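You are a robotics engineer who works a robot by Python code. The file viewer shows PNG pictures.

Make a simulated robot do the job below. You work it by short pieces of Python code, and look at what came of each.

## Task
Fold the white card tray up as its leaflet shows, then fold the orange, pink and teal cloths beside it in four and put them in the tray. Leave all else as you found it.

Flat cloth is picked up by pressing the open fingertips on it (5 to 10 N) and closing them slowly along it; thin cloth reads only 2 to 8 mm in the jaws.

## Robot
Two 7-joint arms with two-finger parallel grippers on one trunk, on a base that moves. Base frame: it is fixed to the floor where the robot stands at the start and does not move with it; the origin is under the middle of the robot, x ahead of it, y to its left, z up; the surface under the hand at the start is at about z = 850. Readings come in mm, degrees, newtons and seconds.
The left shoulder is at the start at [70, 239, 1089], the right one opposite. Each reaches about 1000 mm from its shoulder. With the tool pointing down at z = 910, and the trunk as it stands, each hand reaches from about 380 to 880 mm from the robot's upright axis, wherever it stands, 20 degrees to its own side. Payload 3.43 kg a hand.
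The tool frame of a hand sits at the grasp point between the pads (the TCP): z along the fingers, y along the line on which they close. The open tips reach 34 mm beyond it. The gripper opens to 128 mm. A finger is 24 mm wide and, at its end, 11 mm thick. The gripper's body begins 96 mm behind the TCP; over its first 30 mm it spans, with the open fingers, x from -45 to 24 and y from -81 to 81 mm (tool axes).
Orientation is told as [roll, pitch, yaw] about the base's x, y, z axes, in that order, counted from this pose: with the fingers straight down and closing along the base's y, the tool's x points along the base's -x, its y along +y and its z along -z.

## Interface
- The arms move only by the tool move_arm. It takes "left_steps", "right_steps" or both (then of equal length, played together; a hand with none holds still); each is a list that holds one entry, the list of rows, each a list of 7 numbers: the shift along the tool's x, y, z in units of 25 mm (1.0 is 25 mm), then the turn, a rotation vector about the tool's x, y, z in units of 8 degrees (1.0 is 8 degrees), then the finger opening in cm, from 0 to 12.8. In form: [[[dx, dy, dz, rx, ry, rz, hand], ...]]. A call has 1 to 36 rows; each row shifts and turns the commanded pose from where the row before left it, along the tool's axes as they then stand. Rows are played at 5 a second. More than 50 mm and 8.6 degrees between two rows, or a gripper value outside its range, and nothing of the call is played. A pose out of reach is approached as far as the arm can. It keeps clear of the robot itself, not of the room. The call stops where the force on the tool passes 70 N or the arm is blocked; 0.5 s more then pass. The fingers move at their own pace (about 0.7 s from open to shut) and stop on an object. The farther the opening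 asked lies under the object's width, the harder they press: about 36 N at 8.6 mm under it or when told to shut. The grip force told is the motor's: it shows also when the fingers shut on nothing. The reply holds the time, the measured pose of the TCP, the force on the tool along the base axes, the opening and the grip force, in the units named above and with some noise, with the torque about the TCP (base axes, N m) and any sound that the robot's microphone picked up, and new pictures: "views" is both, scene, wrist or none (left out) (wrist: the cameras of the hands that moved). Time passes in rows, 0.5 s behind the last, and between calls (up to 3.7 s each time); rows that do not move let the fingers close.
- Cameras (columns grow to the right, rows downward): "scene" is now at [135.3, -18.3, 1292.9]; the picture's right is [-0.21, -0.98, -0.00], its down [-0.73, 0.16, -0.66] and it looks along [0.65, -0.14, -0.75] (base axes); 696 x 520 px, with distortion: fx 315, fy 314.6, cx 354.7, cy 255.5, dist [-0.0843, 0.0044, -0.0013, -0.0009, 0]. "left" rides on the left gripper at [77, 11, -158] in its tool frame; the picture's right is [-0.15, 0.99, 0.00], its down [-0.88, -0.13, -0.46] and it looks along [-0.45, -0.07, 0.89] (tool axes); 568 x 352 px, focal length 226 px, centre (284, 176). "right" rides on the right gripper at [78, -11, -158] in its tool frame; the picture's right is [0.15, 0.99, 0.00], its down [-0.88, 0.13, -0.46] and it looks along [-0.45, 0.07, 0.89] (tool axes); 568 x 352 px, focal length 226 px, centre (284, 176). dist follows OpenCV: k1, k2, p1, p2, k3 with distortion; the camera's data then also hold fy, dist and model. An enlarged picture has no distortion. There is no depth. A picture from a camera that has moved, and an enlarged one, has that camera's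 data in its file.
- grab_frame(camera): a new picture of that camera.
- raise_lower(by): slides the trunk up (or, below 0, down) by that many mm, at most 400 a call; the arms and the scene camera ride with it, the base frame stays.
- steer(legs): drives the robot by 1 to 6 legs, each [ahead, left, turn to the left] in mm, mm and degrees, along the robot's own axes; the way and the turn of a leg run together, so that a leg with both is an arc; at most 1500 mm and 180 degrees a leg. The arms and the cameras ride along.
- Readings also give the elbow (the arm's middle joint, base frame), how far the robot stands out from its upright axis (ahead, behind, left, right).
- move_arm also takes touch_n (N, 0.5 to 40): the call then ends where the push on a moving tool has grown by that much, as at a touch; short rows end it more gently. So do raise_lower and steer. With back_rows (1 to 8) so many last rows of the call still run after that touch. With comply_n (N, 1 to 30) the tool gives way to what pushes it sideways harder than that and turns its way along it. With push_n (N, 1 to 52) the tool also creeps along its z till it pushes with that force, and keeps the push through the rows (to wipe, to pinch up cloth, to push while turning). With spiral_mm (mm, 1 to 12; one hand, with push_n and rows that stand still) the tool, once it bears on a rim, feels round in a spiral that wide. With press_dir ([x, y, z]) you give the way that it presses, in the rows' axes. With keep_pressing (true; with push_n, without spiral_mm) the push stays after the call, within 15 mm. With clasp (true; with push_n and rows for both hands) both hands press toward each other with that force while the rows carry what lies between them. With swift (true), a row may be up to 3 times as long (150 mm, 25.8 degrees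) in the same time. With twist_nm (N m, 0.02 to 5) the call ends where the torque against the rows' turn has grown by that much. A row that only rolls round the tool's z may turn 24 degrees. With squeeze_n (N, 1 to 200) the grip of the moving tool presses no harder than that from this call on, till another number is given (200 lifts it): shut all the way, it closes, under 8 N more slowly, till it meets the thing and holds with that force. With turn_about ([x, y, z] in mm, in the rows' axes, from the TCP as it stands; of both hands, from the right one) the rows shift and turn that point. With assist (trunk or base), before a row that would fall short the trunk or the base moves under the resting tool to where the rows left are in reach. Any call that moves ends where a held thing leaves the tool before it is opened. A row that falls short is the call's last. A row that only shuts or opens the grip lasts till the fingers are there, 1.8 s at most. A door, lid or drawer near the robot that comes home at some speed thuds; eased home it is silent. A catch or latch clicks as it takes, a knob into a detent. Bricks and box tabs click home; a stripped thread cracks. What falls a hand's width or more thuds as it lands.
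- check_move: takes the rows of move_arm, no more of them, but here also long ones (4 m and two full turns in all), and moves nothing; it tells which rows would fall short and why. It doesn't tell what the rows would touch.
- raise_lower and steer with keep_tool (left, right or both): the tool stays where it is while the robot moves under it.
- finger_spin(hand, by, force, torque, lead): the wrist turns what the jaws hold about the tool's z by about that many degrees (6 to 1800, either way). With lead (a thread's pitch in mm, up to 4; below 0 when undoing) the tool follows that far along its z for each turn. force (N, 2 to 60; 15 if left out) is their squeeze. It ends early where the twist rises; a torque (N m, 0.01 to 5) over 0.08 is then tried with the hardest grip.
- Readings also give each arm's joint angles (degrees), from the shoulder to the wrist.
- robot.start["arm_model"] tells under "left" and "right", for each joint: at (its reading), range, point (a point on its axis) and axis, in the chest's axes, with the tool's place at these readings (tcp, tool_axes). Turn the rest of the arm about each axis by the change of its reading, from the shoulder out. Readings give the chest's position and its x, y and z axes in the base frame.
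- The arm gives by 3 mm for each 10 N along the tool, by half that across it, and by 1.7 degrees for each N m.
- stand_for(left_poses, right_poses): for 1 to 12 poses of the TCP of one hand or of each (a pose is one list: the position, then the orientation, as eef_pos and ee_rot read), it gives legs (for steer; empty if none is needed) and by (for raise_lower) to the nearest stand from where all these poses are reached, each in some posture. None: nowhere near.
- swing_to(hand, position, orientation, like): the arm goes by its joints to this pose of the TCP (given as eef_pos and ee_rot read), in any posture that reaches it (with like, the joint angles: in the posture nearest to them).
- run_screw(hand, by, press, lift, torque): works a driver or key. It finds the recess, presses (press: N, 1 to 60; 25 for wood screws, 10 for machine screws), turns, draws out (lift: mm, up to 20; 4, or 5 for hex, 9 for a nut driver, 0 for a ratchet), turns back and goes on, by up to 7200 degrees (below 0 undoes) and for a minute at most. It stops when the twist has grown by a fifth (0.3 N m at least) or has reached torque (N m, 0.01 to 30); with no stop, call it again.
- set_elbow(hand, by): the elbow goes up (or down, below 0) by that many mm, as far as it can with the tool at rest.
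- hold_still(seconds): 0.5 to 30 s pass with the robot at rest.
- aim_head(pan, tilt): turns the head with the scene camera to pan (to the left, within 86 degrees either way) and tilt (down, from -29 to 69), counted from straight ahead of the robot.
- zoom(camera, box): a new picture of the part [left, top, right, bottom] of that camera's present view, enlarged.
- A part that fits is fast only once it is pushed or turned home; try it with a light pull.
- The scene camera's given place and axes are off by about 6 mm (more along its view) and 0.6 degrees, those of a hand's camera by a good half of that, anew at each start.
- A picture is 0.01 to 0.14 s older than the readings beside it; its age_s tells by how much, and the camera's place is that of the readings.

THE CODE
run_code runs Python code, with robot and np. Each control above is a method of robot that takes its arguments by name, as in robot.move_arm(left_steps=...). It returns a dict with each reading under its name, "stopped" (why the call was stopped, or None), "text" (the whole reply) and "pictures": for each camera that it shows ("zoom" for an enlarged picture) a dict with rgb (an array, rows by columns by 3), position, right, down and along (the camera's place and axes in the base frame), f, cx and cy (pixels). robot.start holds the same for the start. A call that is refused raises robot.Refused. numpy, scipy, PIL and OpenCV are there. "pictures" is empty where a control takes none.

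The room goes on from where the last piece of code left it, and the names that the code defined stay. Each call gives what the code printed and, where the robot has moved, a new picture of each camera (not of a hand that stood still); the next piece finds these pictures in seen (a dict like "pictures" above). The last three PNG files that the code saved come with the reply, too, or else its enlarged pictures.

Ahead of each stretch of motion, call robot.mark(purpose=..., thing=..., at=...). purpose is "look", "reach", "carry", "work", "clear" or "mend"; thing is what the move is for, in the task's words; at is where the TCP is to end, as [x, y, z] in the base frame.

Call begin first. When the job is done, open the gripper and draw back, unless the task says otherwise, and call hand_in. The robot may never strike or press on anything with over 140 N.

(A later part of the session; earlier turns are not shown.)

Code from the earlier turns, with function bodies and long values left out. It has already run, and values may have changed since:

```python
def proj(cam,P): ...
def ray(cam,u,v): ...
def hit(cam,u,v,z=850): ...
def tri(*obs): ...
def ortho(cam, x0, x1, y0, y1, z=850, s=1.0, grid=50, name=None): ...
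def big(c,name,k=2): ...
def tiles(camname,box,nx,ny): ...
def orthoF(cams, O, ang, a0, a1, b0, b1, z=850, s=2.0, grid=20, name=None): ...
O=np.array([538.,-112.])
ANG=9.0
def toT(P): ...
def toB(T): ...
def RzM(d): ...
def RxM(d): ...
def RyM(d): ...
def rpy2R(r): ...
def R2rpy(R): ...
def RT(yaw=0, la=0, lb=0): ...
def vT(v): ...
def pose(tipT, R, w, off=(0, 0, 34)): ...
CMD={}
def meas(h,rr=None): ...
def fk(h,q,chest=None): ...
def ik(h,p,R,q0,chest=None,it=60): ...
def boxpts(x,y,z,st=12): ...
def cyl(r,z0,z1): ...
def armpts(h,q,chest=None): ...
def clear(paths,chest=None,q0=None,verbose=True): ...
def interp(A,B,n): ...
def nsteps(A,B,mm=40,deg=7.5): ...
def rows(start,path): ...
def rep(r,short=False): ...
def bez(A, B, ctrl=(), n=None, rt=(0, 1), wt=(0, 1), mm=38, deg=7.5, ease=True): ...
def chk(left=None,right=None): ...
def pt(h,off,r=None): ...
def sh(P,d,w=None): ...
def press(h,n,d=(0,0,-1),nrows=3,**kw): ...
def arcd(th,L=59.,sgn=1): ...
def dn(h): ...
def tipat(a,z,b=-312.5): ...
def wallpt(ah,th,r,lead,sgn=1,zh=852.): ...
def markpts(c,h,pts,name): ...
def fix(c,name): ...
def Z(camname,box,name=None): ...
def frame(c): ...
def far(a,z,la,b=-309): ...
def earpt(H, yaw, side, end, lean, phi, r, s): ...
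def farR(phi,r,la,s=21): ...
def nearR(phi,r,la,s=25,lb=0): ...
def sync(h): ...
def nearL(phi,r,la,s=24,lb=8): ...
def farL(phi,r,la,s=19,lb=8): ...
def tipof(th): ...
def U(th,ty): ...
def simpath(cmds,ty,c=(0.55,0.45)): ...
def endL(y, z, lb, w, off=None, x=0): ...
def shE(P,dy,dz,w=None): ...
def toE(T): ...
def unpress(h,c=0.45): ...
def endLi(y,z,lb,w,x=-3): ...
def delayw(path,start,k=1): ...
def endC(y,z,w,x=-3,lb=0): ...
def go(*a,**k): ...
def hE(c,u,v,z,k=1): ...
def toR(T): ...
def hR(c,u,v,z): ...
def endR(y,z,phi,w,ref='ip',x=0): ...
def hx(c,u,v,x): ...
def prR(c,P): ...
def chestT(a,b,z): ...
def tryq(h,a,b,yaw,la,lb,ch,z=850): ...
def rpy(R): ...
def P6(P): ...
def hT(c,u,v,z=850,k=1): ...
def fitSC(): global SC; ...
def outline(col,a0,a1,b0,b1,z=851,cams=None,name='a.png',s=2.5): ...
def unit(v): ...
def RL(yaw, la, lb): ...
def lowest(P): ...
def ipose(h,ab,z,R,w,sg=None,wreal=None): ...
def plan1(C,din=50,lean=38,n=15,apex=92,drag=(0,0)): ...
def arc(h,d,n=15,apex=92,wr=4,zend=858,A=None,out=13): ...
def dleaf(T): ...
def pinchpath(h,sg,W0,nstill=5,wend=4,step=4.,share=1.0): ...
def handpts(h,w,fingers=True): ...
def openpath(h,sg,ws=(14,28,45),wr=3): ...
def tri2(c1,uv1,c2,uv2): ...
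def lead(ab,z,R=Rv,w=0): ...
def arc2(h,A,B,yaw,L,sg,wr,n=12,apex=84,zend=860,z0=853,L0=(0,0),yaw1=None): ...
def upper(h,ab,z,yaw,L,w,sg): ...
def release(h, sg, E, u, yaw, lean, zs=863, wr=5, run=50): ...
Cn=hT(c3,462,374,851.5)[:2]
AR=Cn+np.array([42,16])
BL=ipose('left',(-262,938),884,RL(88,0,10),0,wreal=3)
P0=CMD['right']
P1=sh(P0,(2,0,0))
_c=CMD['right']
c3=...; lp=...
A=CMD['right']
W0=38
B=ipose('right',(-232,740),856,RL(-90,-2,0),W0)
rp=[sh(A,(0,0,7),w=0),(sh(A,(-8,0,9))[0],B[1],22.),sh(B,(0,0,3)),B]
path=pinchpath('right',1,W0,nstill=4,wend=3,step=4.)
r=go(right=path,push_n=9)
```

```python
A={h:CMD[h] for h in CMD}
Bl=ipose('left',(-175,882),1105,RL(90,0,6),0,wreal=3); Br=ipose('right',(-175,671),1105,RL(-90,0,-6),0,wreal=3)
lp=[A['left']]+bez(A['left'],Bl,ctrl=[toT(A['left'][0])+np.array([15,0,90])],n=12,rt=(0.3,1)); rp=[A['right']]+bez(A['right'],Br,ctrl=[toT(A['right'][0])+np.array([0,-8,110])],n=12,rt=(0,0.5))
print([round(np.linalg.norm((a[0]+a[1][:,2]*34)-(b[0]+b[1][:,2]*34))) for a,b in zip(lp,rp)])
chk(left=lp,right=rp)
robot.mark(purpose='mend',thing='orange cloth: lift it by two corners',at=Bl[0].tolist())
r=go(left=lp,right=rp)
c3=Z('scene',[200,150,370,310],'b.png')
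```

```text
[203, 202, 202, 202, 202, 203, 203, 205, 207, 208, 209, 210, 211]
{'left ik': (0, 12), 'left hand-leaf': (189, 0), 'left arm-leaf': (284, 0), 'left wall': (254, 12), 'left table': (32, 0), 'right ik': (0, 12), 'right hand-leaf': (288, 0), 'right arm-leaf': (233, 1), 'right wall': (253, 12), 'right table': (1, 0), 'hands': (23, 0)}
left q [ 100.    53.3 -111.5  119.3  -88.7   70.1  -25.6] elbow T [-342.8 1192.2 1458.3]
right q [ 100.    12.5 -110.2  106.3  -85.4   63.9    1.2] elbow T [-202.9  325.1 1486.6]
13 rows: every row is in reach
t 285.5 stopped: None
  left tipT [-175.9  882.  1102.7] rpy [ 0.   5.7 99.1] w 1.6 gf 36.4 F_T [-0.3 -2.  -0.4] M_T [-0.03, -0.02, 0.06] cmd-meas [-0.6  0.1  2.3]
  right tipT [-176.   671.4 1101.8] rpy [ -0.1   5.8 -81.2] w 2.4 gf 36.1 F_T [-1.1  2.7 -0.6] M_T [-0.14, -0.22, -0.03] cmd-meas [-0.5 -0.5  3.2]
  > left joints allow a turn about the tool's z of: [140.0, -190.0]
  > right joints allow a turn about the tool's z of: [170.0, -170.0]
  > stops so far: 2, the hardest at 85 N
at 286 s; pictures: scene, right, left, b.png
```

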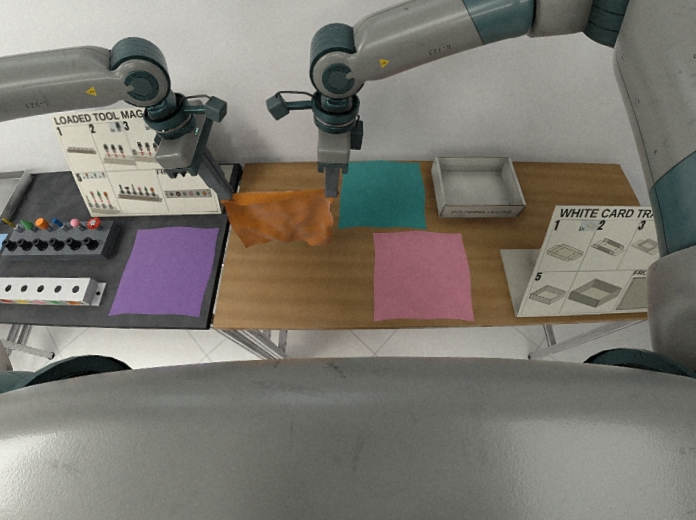

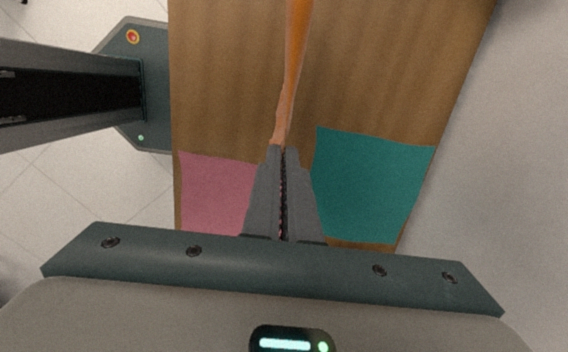

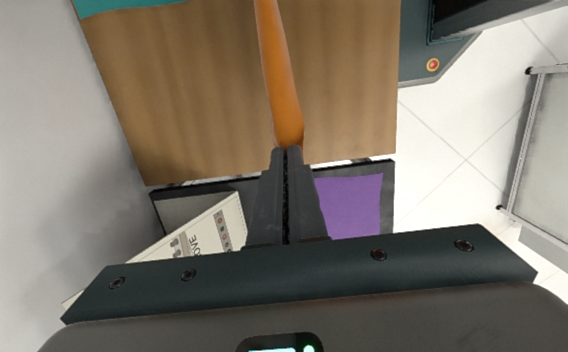

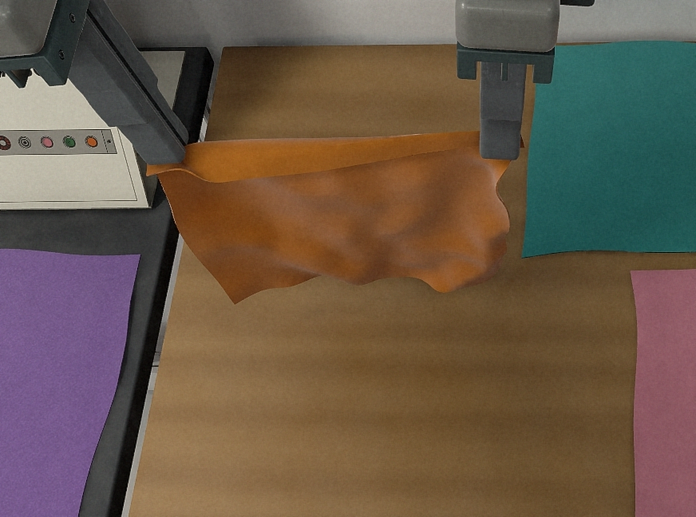

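```python
c3=Z('scene',[285,185,350,255],'a.png'); c4=Z('scene',[220,185,300,255],'b.png'); c5=Z('right',[240,0,360,160],'c.png')
print(toT(c3['position']))
def hA(c,u,v,a):
    p=toT(c['position']); q=toT(c['position']+ray(c,u,v)*100); t=(a-p[0])/(q[0]-p[0]); return p+(q-p)*t
c=frame('scene'); print([hA(c,*uv,-175) for uv in((246,248),(311,246),(331,228))])
```

```text
[-575.1  626.9 1600.7]
[array([-175. ,  914.5,  877.3]), array([-175. ,  740.8,  882.3]), array([-175. ,  682.1,  968.4])]
at 288 s; pictures: a.png, b.png, c.png
```

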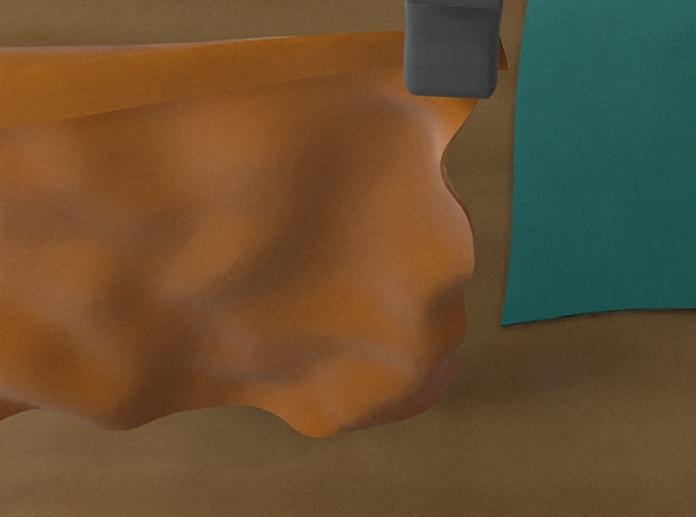

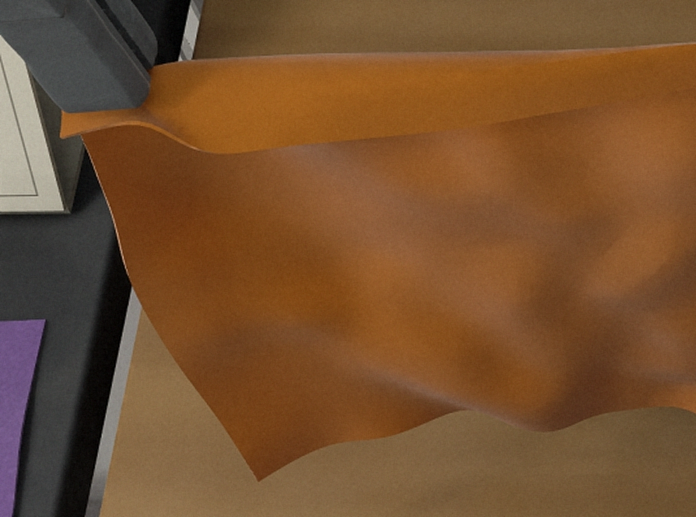

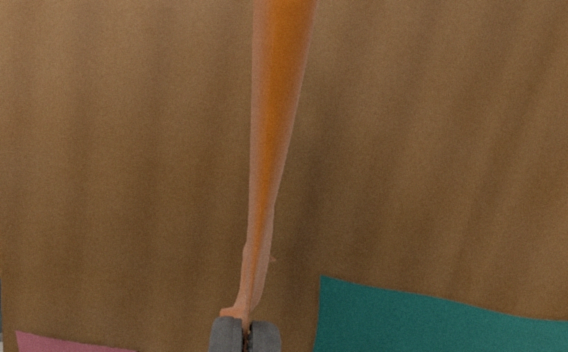

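```python
pts=[(-160,1098),(-140,1088),(-130,1075),(-140,1060),(-162,1040),(-188,1018),(-214,995),(-240,972),(-264,950),(-286,930),(-302,915)]
lp=[];rp=[]
for i,(a,z) in enumerate(pts):
    db=20*min(1,(i+1)/3)
    lp.append(ipose('left',(a,882+db),z,RL(90,0,6),0,wreal=3)); rp.append(ipose('right',(a,671.5+db),z,RL(-90,0,-6),0,wreal=3))
chk(left=lp,right=rp)
robot.mark(purpose='mend',thing='orange cloth: lay it out flat',at=lp[-1][0].tolist())
r=go(left=lp,right=rp)
c3=Z('scene',[225,205,365,320],'a.png'); cr=frame('right'); big(cr,'b.png',2)
```

```text
{'left ik': (0, 10), 'left hand-leaf': (181, 2), 'left arm-leaf': (284, 3), 'left wall': (209, 2), 'left table': (64, 10), 'right ik': (0, 10), 'right hand-leaf': (348, 2), 'right arm-leaf': (214, 10), 'right wall': (208, 2), 'right table': (64, 10), 'hands': (40, 0)}
left q [  78.1   58.  -121.7  128.3 -122.7   57.3  -10. ] elbow T [-377.8 1214.1 1351.5]
right q [  82.4    3.6 -122.9  112.9 -115.2   57.7   28.3] elbow T [-198.2  386.5 1346.9]
11 rows: every row is in reach
t 290.8 stopped: None
  left tipT [-302.3  902.3  912.3] rpy [-0.2  5.8 99. ] w 1.6 gf 36.2 F_T [-0.3 -2.5  0.4] M_T [-0.07, -0.03, 0.05] cmd-meas [-1.1 -0.2  2.7]
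  right tipT [-303.2  691.2  911.9] rpy [  0.    5.8 -81.1] w 2.4 gf 35.6 F_T [-0.2  3.1 -0.1] M_T [-0.06, -0.08, -0.01] cmd-meas [-0.3  0.1  3.1]
  > left joints allow a turn about the tool's z of: [170.0, -190.0]
  > right joints allow a turn about the tool's z of: [190.0, -220.0]
  > stops so far: 2, the hardest at 85 N
at 291 s; pictures: scene, right, left, a.png, b.png
```

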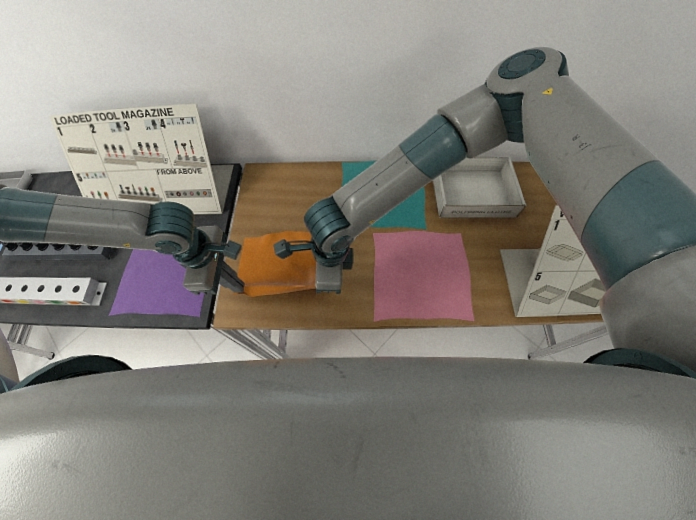

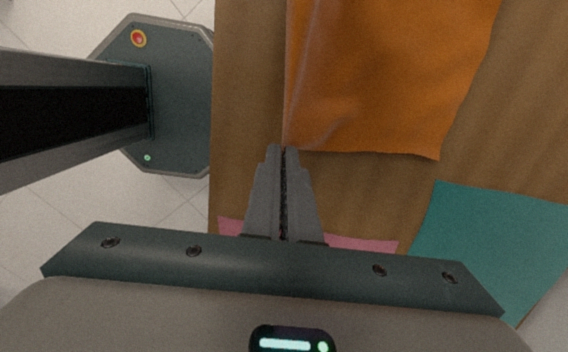

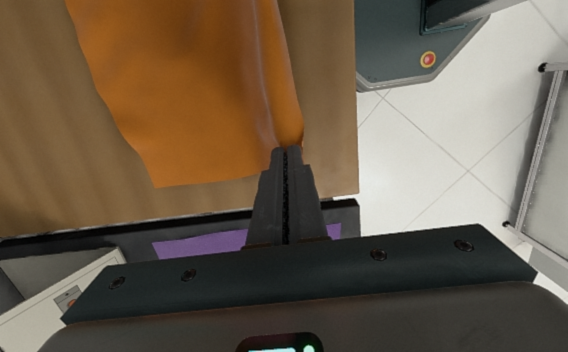

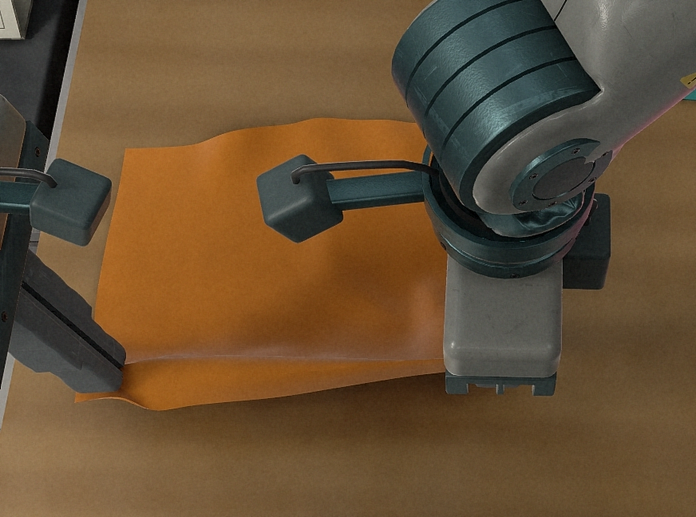

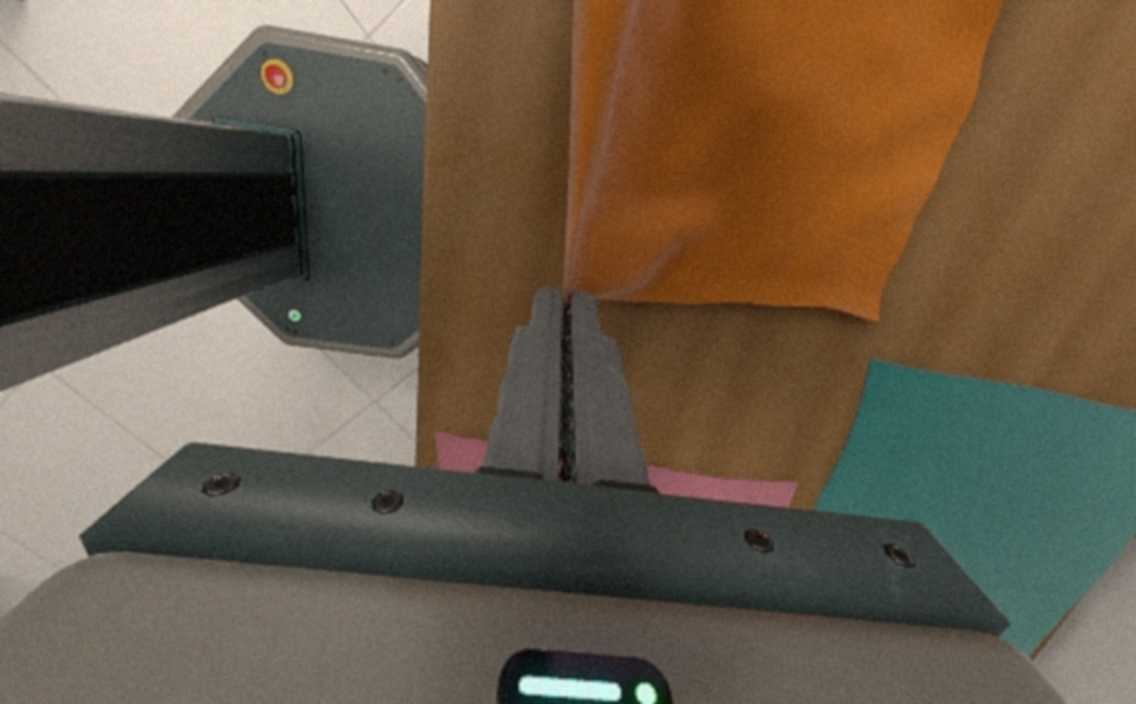

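```python
cl=frame('left')
print('FR',hT(cr,879,320,854,2),'teal NL',hT(cr,873,360,851.5,2),'FL',hT(cl,156,187,852),hT(c3,125,149,852))
orthoF([cr,cl],O,ANG,-340,-80,640,950,852,3,20,'a.png')
print(pt('left',(0,0,34)),pt('right',(0,0,34)))
```

```text
FR [-111.7  697.6  854. ] teal NL [-103.2  671.6  851.5] FL [-128.2  934.2  852. ] [-129.6  934.4  852. ]
[-302.3  902.3  912.3] [-303.2  691.2  911.9]
at 291 s; pictures: a.png
```

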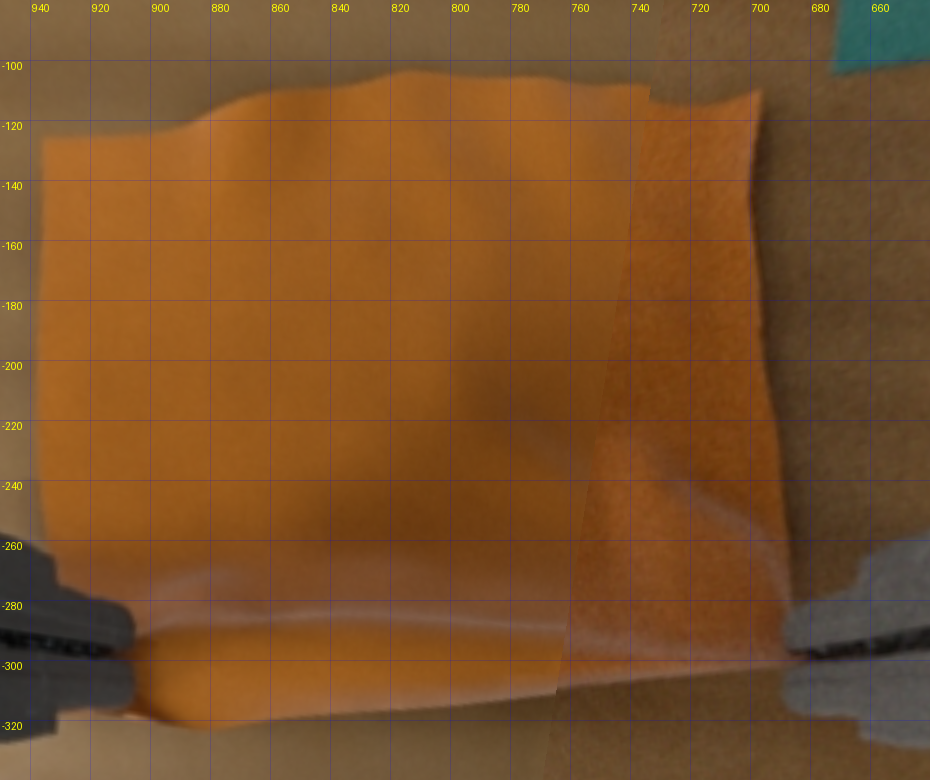

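```python
def arc3(h,A,B,zA,yaw0,yaw1,L0,L1,sg,wr,apex,n,zend=858,x0=0.18):
    # continue an arc that is already at fraction x0
    A=np.asarray(A,float);B=np.asarray(B,float); S=B+(A-B)/(1-x0); path=[]; L0=np.asarray(L0,float);L1=np.asarray(L1,float)
    h0=apex*(1-(2*x0-1)**2)**0.85+852
    for i in range(1,n+1):
        t=i/n; x=x0+(1-x0)*(0.6*np.sin(t*np.pi/2)**1.5+0.4*t)
        z=852+(apex*max(0,1-(2*x-1)**2)**0.85)+(zA-h0)*(1-t)**2
        P=ipose(h,S+(B-S)*x,z,RL(yaw0+(yaw1-yaw0)*t,*(L0+(L1-L0)*t**1.2)),0,sg=sg,wreal=wr)
        lo=lowest((P[0],P[1],wr))
        if lo<zend: P=sh(P,(0,0,zend-lo))
        path.append(P)
    return path
EL_,ER_=np.array([-173.,916.]),np.array([-155.,709.])
lp=arc3('left',(-302,902),EL_,915,90,86,(0,6),(40,3),-1,3,80,10,zend=860)
rp=arc3('right',(-302,691.5),ER_,915,-90,-94,(0,-6),(40,-9),1,3,84,10,zend=860)
print([round(np.linalg.norm((a[0]+a[1][:,2]*34)-(b[0]+b[1][:,2]*34))) for a,b in zip(lp,rp)])
print([np.round(toT(P[0]+P[1]@np.array([0,0,34]))).tolist() for P in lp])
chk(left=lp,right=rp)
robot.mark(purpose='work',thing='orange cloth: fold it in half',at=lp[-1][0].tolist())
r=go(left=lp,right=rp)
c3=Z('scene',[225,205,365,310],'a.png')
```

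```text
[210, 210, 210, 209, 209, 209, 208, 208, 208, 208]
[[-294.0, 903.0, 923.0], [-280.0, 905.0, 932.0], [-264.0, 906.0, 937.0], [-248.0, 908.0, 936.0], [-232.0, 910.0, 930.0], [-216.0, 912.0, 919.0], [-202.0, 913.0, 904.0], [-190.0, 914.0, 887.0], [-181.0, 915.0, 870.0], [-174.0, 916.0, 869.0]]
{'left ik': (0, 9), 'left hand-leaf': (41, 9), 'left arm-leaf': (53, 9), 'left wall': (84, 9), 'left table': (11, 9), 'right ik': (-16, 9), 'right hand-leaf': (226, 9), 'right arm-leaf': (183, 6), 'right wall': (67, 9), 'right table': (11, 9), 'hands': (34, 9)}
left q [  71.2   26.6 -116.6   53.8  -62.4   87.3  -72.5] elbow T [-250.3 1031.4 1279.5]
right q [  62.8  -17.5 -107.3    9.2  -59.    95.   -61.7] elbow T [-271.4  545.4 1230.9]
10 rows: right hand would fall short: row 10 (row 10: the arm is stretched; short by 6.0 mm and 2.0 degrees; the last pose is in reach with the trunk moved by -50.0 mm; with assist the robot looks for a place from which the rows are in reach)
t 293.6 stopped: None
  left tipT [-172.5  916.9  866.2] rpy [39.5  5.  97. ] w 1.6 gf 35.9 F_T [ 0.9 -0.8  0. ] M_T [-0.24, 0.11, 0.17] cmd-meas [-1.5 -0.6  2.8]
  right tipT [-156.2  708.6  865.2] rpy [-38.2   5.5 -86.9] w 2.4 gf 36.0 F_T [-0.9  4.5  0.3] M_T [-0.42, -0.21, 0.21] cmd-meas [1.2 0.3 3.2]
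  > right hand out of reach, approached as far as the arm can: row 10 (row 10: the arm is stretched; short by 6.0 mm and 2.0 degrees)
  > left joints allow a turn about the tool's z of: [100.0, -250.0]
  > right joints allow a turn about the tool's z of: [230.0, -110.0]
  > stops so far: 2, the hardest at 85 N
at 294 s; pictures: scene, right, left, a.png
```

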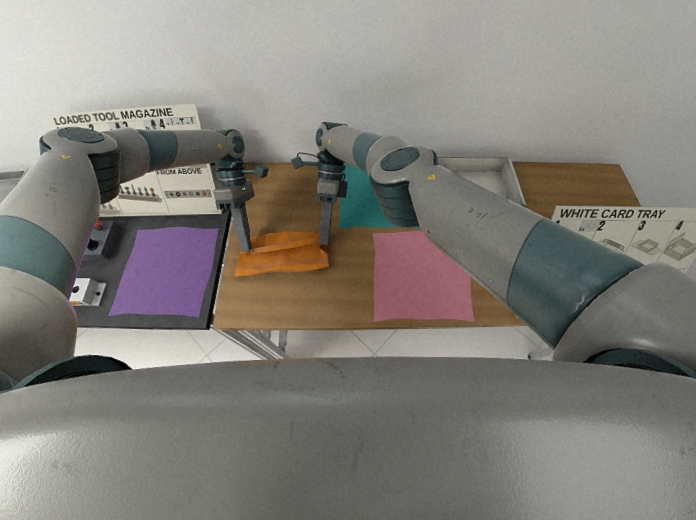

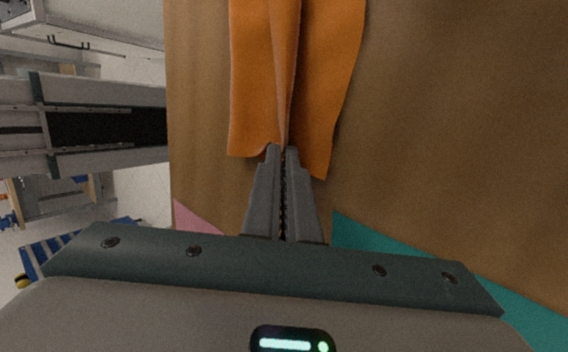

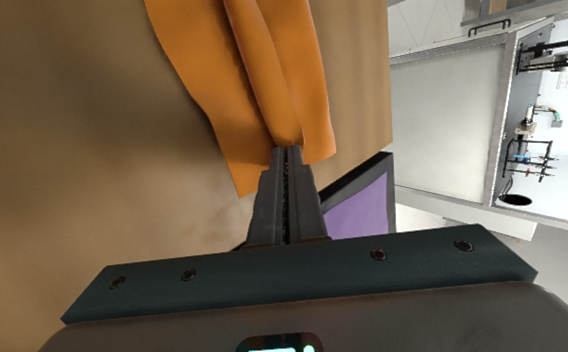

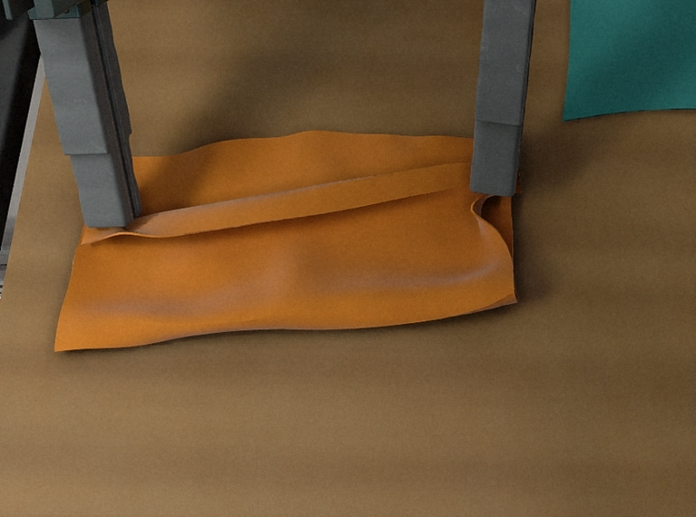

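```python
def release(h,sg,E,u,yaw,lean,zs=863,wr=5,run=50,side=(0,0),back=28):
    E=np.asarray(E,float);u=np.asarray(u,float); side=np.asarray(side,float)
    p=openpath(h,sg,ws=(18,36),wr=wr); k=back/28
    for d,z,l,w in((-28*k,zs+21,lean-7,38),(-29*k,zs+17,lean-14,40),(-28*k,zs+12,lean-21,40),(-24*k,zs+7,max(0,lean-28),40),(-15*k,zs+3,max(0,lean-35),40),(-3,zs+1,0,40),(12,zs,0,40),(28,zs,0,40),(run,zs+1,0,40)):
        P=upper(h,E+u*d,z,yaw,u*l+side,w,sg); lo=lowest(P)
        if lo<zs-2: P=sh(P,(0,0,zs-2-lo))
        p.append(P)
    return p
sync('right')
lp=release('left',-1,EL_,unit([1,-0.06]),86,40,zs=863,wr=3,side=(0,5),back=32); rp=release('right',1,ER_,unit([1,-0.06]),-94,38,zs=863,wr=3,side=(0,-7))
lp+=[sh(lp[-1],(6,0,14)),sh(lp[-1],(6,0,40))]; rp+=[sh(rp[-1],(6,0,14)),sh(rp[-1],(6,-15,45))]
chk(left=lp,right=rp)
robot.mark(purpose='clear',thing='orange cloth: let go and stroke the hem flat',at=lp[-1][0].tolist())
r=go(left=lp,right=rp)
c3=Z('scene',[225,205,365,310],'a.png')
```

```text
{'left ik': (0, 12), 'left hand-leaf': (43, 0), 'left arm-leaf': (57, 0), 'left wall': (90, 0), 'left table': (10, 1), 'right ik': (0, 12), 'right hand-leaf': (229, 0), 'right arm-leaf': (195, 3), 'right wall': (82, 0), 'right table': (6, 0), 'hands': (34, 0)}
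left q [  82.3   43.3 -118.2   92.1  -94.4   53.   -43.4] elbow T [-291.9 1138.4 1360.4]
right q [  85.9    1.  -126.    74.1  -80.6   47.4  -15.6] elbow T [-194.   405.1 1371.4]
13 rows: every row is in reach
t 296.8 stopped: None
  left tipT [-96.  912.9 901.4] rpy [-0.3  4.9 95. ] w 39.7 gf 0.1 F_T [-0.6 -0.2 -0.3] M_T [0.04, -0.09, 0.02] cmd-meas [-1.1 -1.2  2.7]
  right tipT [-83.  687.2 911. ] rpy [ -0.5   6.9 -85.2] w 38.3 gf 0.0 F_T [-0.8  0.3 -0.3] M_T [-0.05, -0.15, -0.02] cmd-meas [ 3.8  2.4 -2.2]
  > left joints allow a turn about the tool's z of: [120.0, -210.0]
  > right joints allow a turn about the tool's z of: [190.0, -150.0]
  > stops so far: 2, the hardest at 85 N
at 297 s; pictures: scene, right, left, a.png
```

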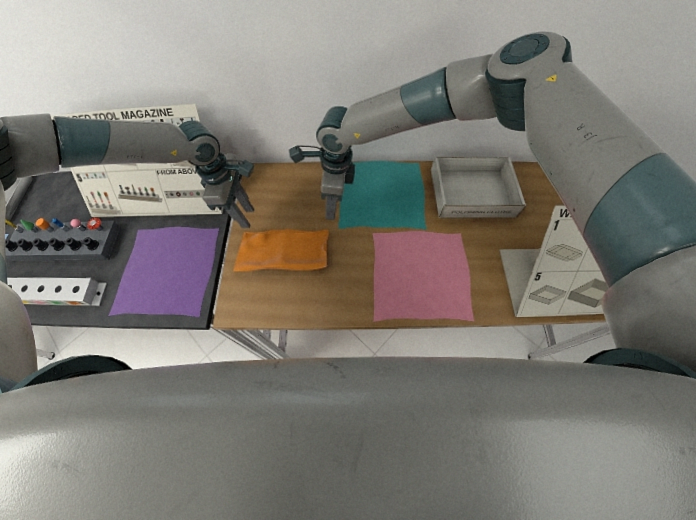

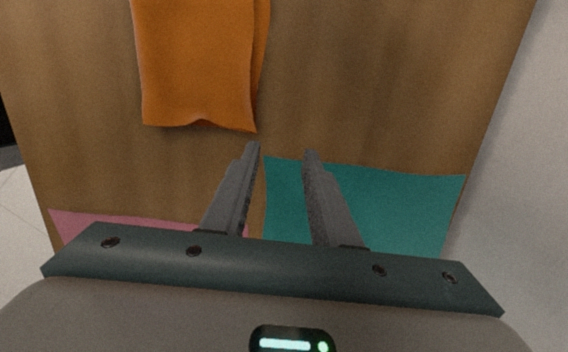

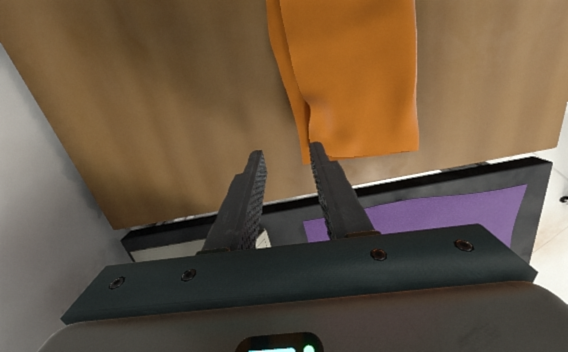

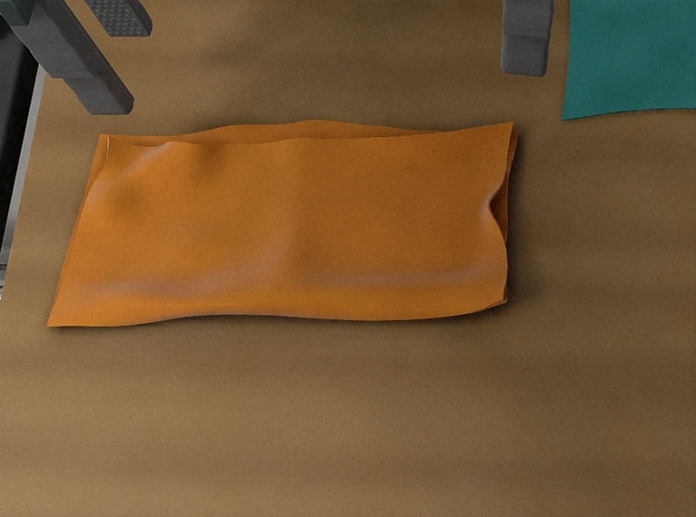

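```python
m=meas('right'); CMD['right']=(m[0]+np.array([0,0,2.]),m[1],40.)
C2=outline('orange',-260,-70,670,960,z=854,name='a.png',s=3.5)
cl=Z('left',[240,60,440,185]); cr=Z('right',[120,50,290,155])
orthoF([cl,cr],O,ANG,-260,-70,670,960,854,3.5,20,'b.png')
```

```text
orange {'FL': [-111.6, 936.4], 'FR': [-107.3, 700.1], 'NL': [-230.7, 947.3], 'NR': [-220.4, 701.6]} area cm2 260
at 297 s; pictures: a.png, b.png
```

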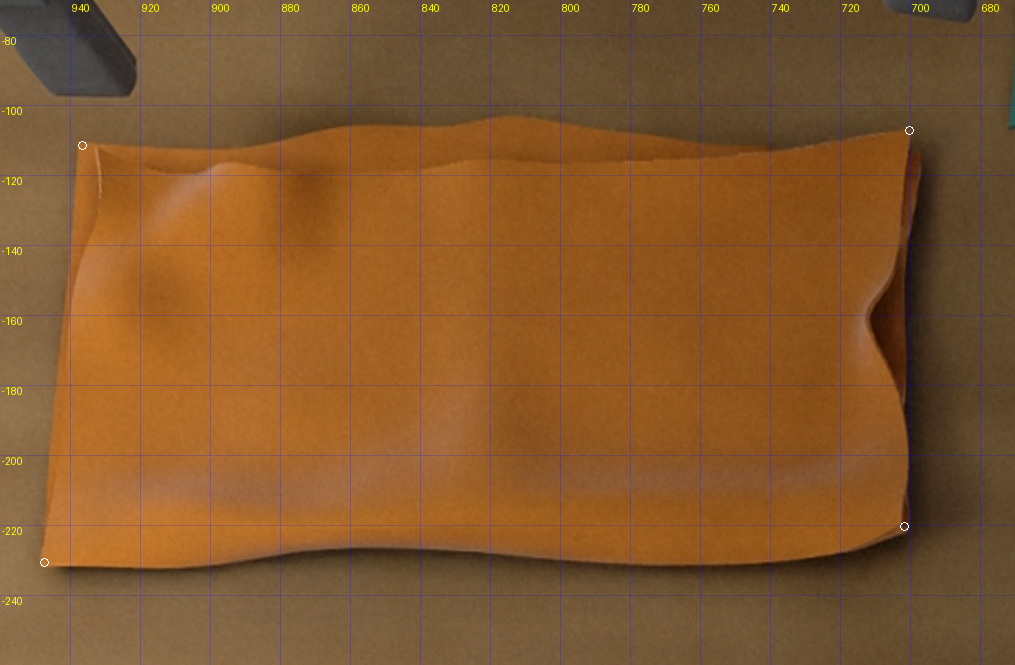

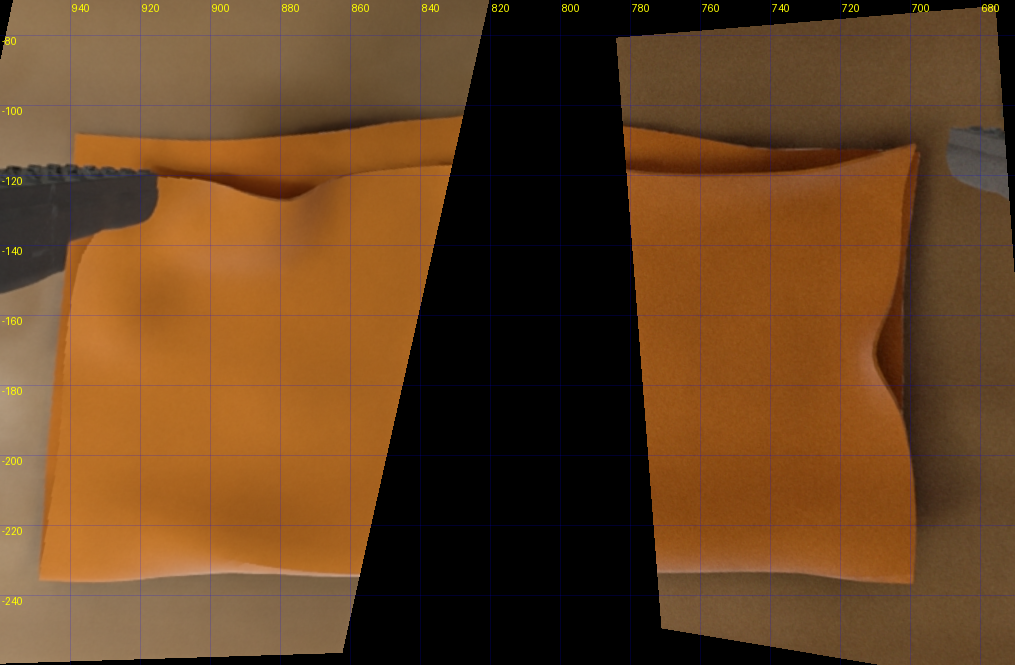

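```python
W0=43
B=ipose('left',(-169,902.5),863,RL(175.5,0,2),W0,sg=1)
A=CMD['left']; lp=bez(A,B,ctrl=[toT(B[0])+np.array([10,0,55])],rt=(0,0.9),wt=(0,0.5))
WR=pose([-130,440,985],RL(-180,0,0),48)
rp=bez(CMD['right'],WR,ctrl=[toT(CMD['right'][0])+np.array([0,-110,70])],n=len(lp))
chk(left=lp,right=rp)
robot.mark(purpose='reach',thing='orange cloth: left end of the doubled strip',at=B[0].tolist())
r=go(left=lp,right=rp)
cl0=Z('left',[204,60,364,200],'b.png')
path=pinchpath('left',1,W0,nstill=5,wend=5,step=4.)
robot.mark(purpose='work',thing='orange cloth: pinch both layers',at=path[-1][0].tolist())
r=go(left=path,push_n=8)
cl=Z('left',[204,60,364,200],'a.png')
```

```text
{'left ik': (0, 13), 'left hand-leaf': (74, 0), 'left arm-leaf': (168, 0), 'left wall': (178, 0), 'left table': (11, 13), 'right ik': (0, 13), 'right hand-leaf': (131, 13), 'right arm-leaf': (195, 13), 'right wall': (158, 1), 'right table': (66, 0), 'hands': (59, 0)}
left q [  74.7   47.7 -115.6  101.  -109.    55.1   56.8] elbow T [-324.1 1162.1 1325.4]
right q [  98.4   30.1 -130.4  105.2  -92.2   53.2   73. ] elbow T [-240.   192.7 1457.7]
14 rows: every row is in reach
t 300.6 stopped: None
  left tipT [-165.9  925.   859.9] rpy [   1.5    0.4 -175.7] w 42.7 gf 0.0 F_T [-0.3 -0.5  0.3] M_T [0.11, -0.04, 0.01] cmd-meas [-1.2 -0.8  2.3]
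  right tipT [-129.5  439.6  982.3] rpy [   0.     0.1 -170.7] w 47.5 gf 0.1 F_T [0.3 0.4 0. ] M_T [-0.07, 0.06, -0.01] cmd-meas [-0.5  0.4  2.7]
  > left joints allow a turn about the tool's z of: [230.0, -120.0]
  > right joints allow a turn about the tool's z of: [100.0, -240.0]
  > stops so far: 2, the hardest at 85 N
t 303.9 stopped: None
  left tipT [-166.8  906.8  851.6] rpy [   1.8    0.3 -175.5] w 8.4 gf 10.9 F_T [-0.2  2.8  8. ] M_T [-0.06, -0.01, 0.02] cmd-meas [0. 0. 0.]
  right tipT [-129.3  439.7  982. ] rpy [   0.     0.2 -170.6] w 47.5 gf 0.1 F_T [0.2 0.3 0. ] M_T [-0.02, 0.05, -0.01] cmd-meas [-0.6  0.3  3. ]
  > left joints allow a turn about the tool's z of: [240.0, -120.0]
  > stops so far: 2, the hardest at 85 N
at 304 s; pictures: scene, right, left, b.png, a.png
```

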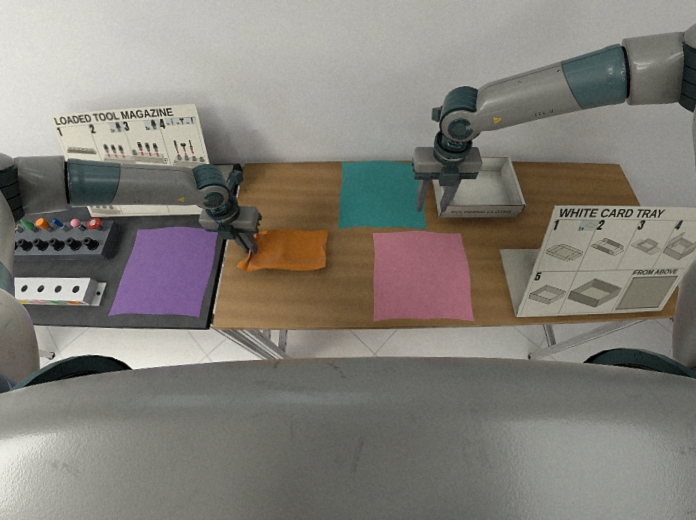

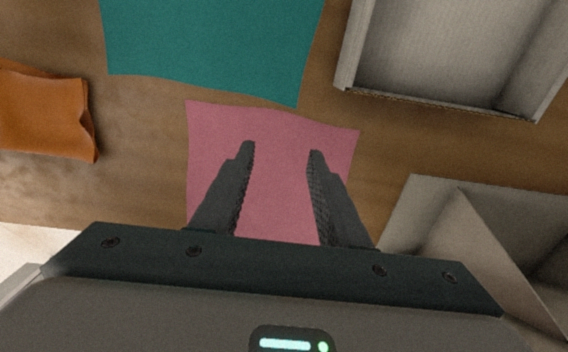

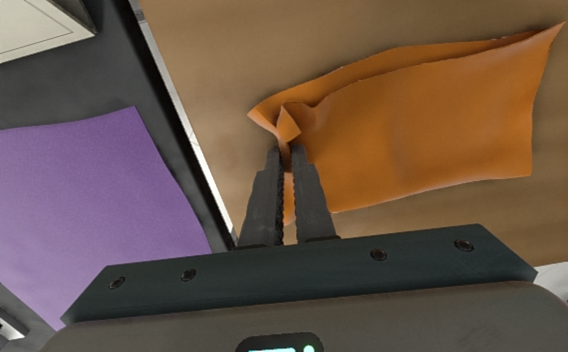

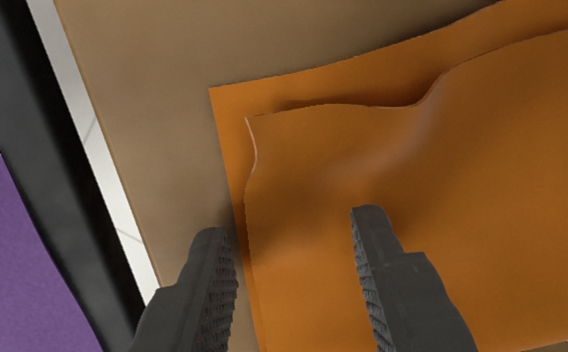

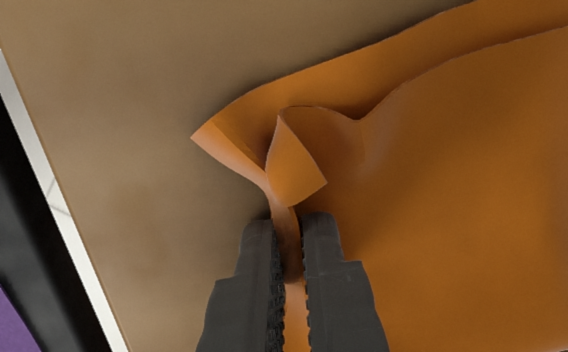

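```python
A=pt('left',(0,3.6,34))[:2]; print(A)
E2=np.array([-167.,745.])
lp=[CMD['left']]+arc2('left',A,E2,175.5,(0,-42),1,6,L0=(0,2),yaw1=181,zend=862)
chk(left=lp)
robot.mark(purpose='work',thing='orange cloth: fold it in four',at=lp[-1][0].tolist())
r=go(left=lp)
cl=Z('left',[204,60,364,200]); c3=Z('scene',[262,210,352,285]); cr=Z('right',[0,40,130,180])
```

```text
[-167.1  903.2]
{'left ik': (0, 12), 'left hand-leaf': (134, 0), 'left arm-leaf': (203, 0), 'left wall': (220, 12), 'left table': (1, 0), 'right ik': (0, 0), 'right hand-leaf': (131, 0), 'right arm-leaf': (187, 0), 'right wall': (183, 0), 'right table': (135, 0), 'hands': (11, 12)}
left q [  71.7   -0.1 -122.5   75.9 -105.8   97.2   87.3] elbow T [-219.9  835.8 1269.7]
13 rows: every row is in reach
t 308.0 stopped: None
  left tipT [-167.7  746.4  867.8] rpy [ -41.8    0.6 -170.5] w 4.6 gf 36.2 F_T [-0.1 -0.2 -1.2] M_T [0.11, -0.02, -0.11] cmd-meas [0.7 0.7 3.7]
  right tipT [-129.1  438.5  981.6] rpy [  -0.1    0.1 -170.6] w 47.5 gf 0.1 F_T [ 0.   0.3 -0.2] M_T [-0.06, 0.02, 0.0] cmd-meas [-0.9  1.6  3.4]
  > left joints allow a turn about the tool's z of: [260.0, -90.0]
  > stops so far: 2, the hardest at 85 N
at 308 s; pictures: scene, left, 728_zoom.png, 729_zoom.png, 730_zoom.png
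```

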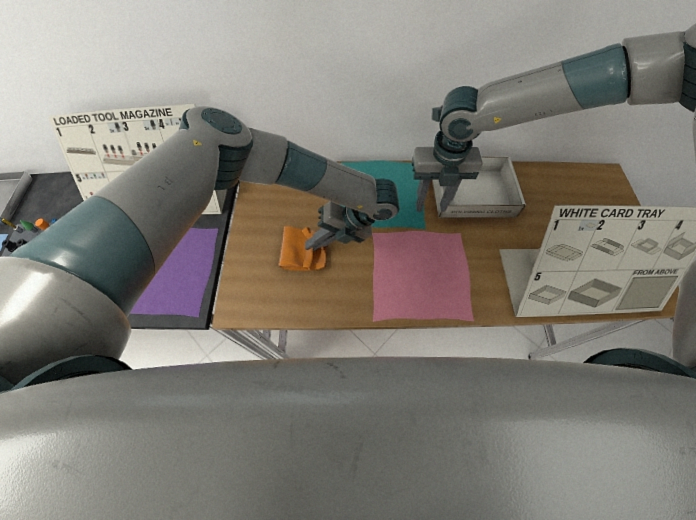

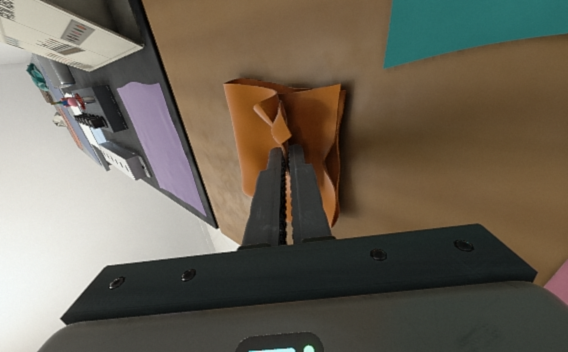

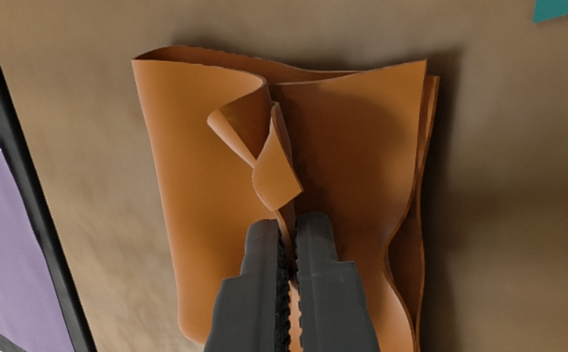

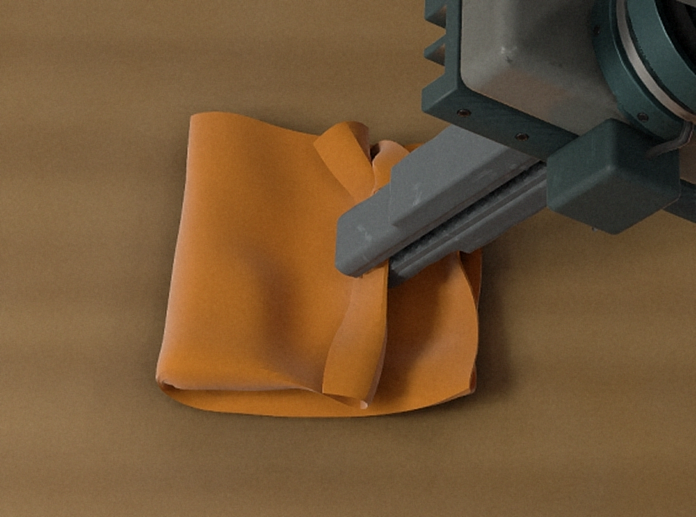

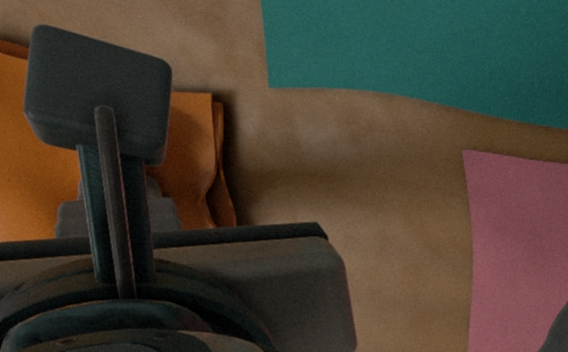

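```python
def safe(paths,hands=18,leaf=20,wall=20):
    res,_=clear(paths)
    ok=res['hands'][0]>=hands and all(res[k][0]>=leaf for k in res if 'leaf' in k) and all(res[k][0]>=wall for k in res if 'wall' in k)
    n=max(len(v) for v in paths.values())
    if n<=36:
        t=robot.check_move(**{h+'_steps':[rows(CMD[h],v+[v[-1]]*(n-len(v)))] for h,v in paths.items()})['text']; print(n,'rows:',t); ok&='every row is in reach' in t
    return ok
lp=release('left',1,E2,(0.02,-1),181,42,zs=868,back=30)
lp+=[sh(lp[-1],(0,-4,14)),sh(lp[-1],(-5,0,45))]
assert safe({'left':lp},hands=10)
robot.mark(purpose='clear',thing='orange cloth: let go and stroke the hem flat',at=lp[-1][0].tolist())
r=go(left=lp)
cl=Z('left',[100,40,320,220]); c3=Z('scene',[262,210,352,285]); cr=Z('right',[0,40,130,180])
```

```text
{'left ik': (0, 12), 'left hand-leaf': (245, 4), 'left arm-leaf': (283, 7), 'left wall': (217, 2), 'left table': (12, 0), 'right ik': (0, 0), 'right hand-leaf': (131, 0), 'right arm-leaf': (187, 0), 'right wall': (183, 0), 'right table': (135, 0), 'hands': (9, 0)}
left q [  75.4   20.8 -108.2  101.  -109.    70.4   86.9] elbow T [-223.8  985.4 1306.8]
13 rows: every row is in reach
Traceback (most recent call last):
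  File "code158", line 10, in <module>
    assert safe({'left':lp},hands=10)
           ~~~~^^^^^^^^^^^^^^^^^^^^^^
AssertionError
at 308 s; pictures: scene
```

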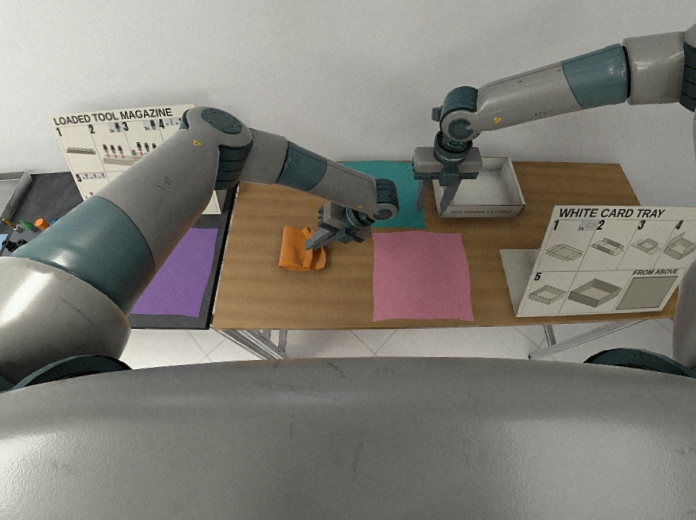

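```python
robot.mark(purpose='clear',thing='orange cloth: let go and stroke the hem flat',at=lp[-1][0].tolist())
r=go(left=lp)
cl=Z('left',[100,40,320,220]); c3=Z('scene',[262,210,352,285]); cr=Z('right',[0,40,130,180])
```

```text
t 311.2 stopped: None
  left tipT [-171.6  674.6  910.7] rpy [  -0.2   -0.1 -170.2] w 40.2 gf 0.1 F_T [ 0.  -0.4 -0.6] M_T [0.11, 0.02, -0.01] cmd-meas [0.8 0.5 3.3]
  right tipT [-129.1  438.9  981.8] rpy [  -0.1    0.2 -170.6] w 47.5 gf 0.1 F_T [0.3 0.2 0. ] M_T [-0.05, 0.05, -0.01] cmd-meas [-0.8  1.2  3.2]
  > left joints allow a turn about the tool's z of: [260.0, -90.0]
  > stops so far: 2, the hardest at 85 N
at 311 s; pictures: scene, left, 735_zoom.png, 736_zoom.png, 737_zoom.png
```

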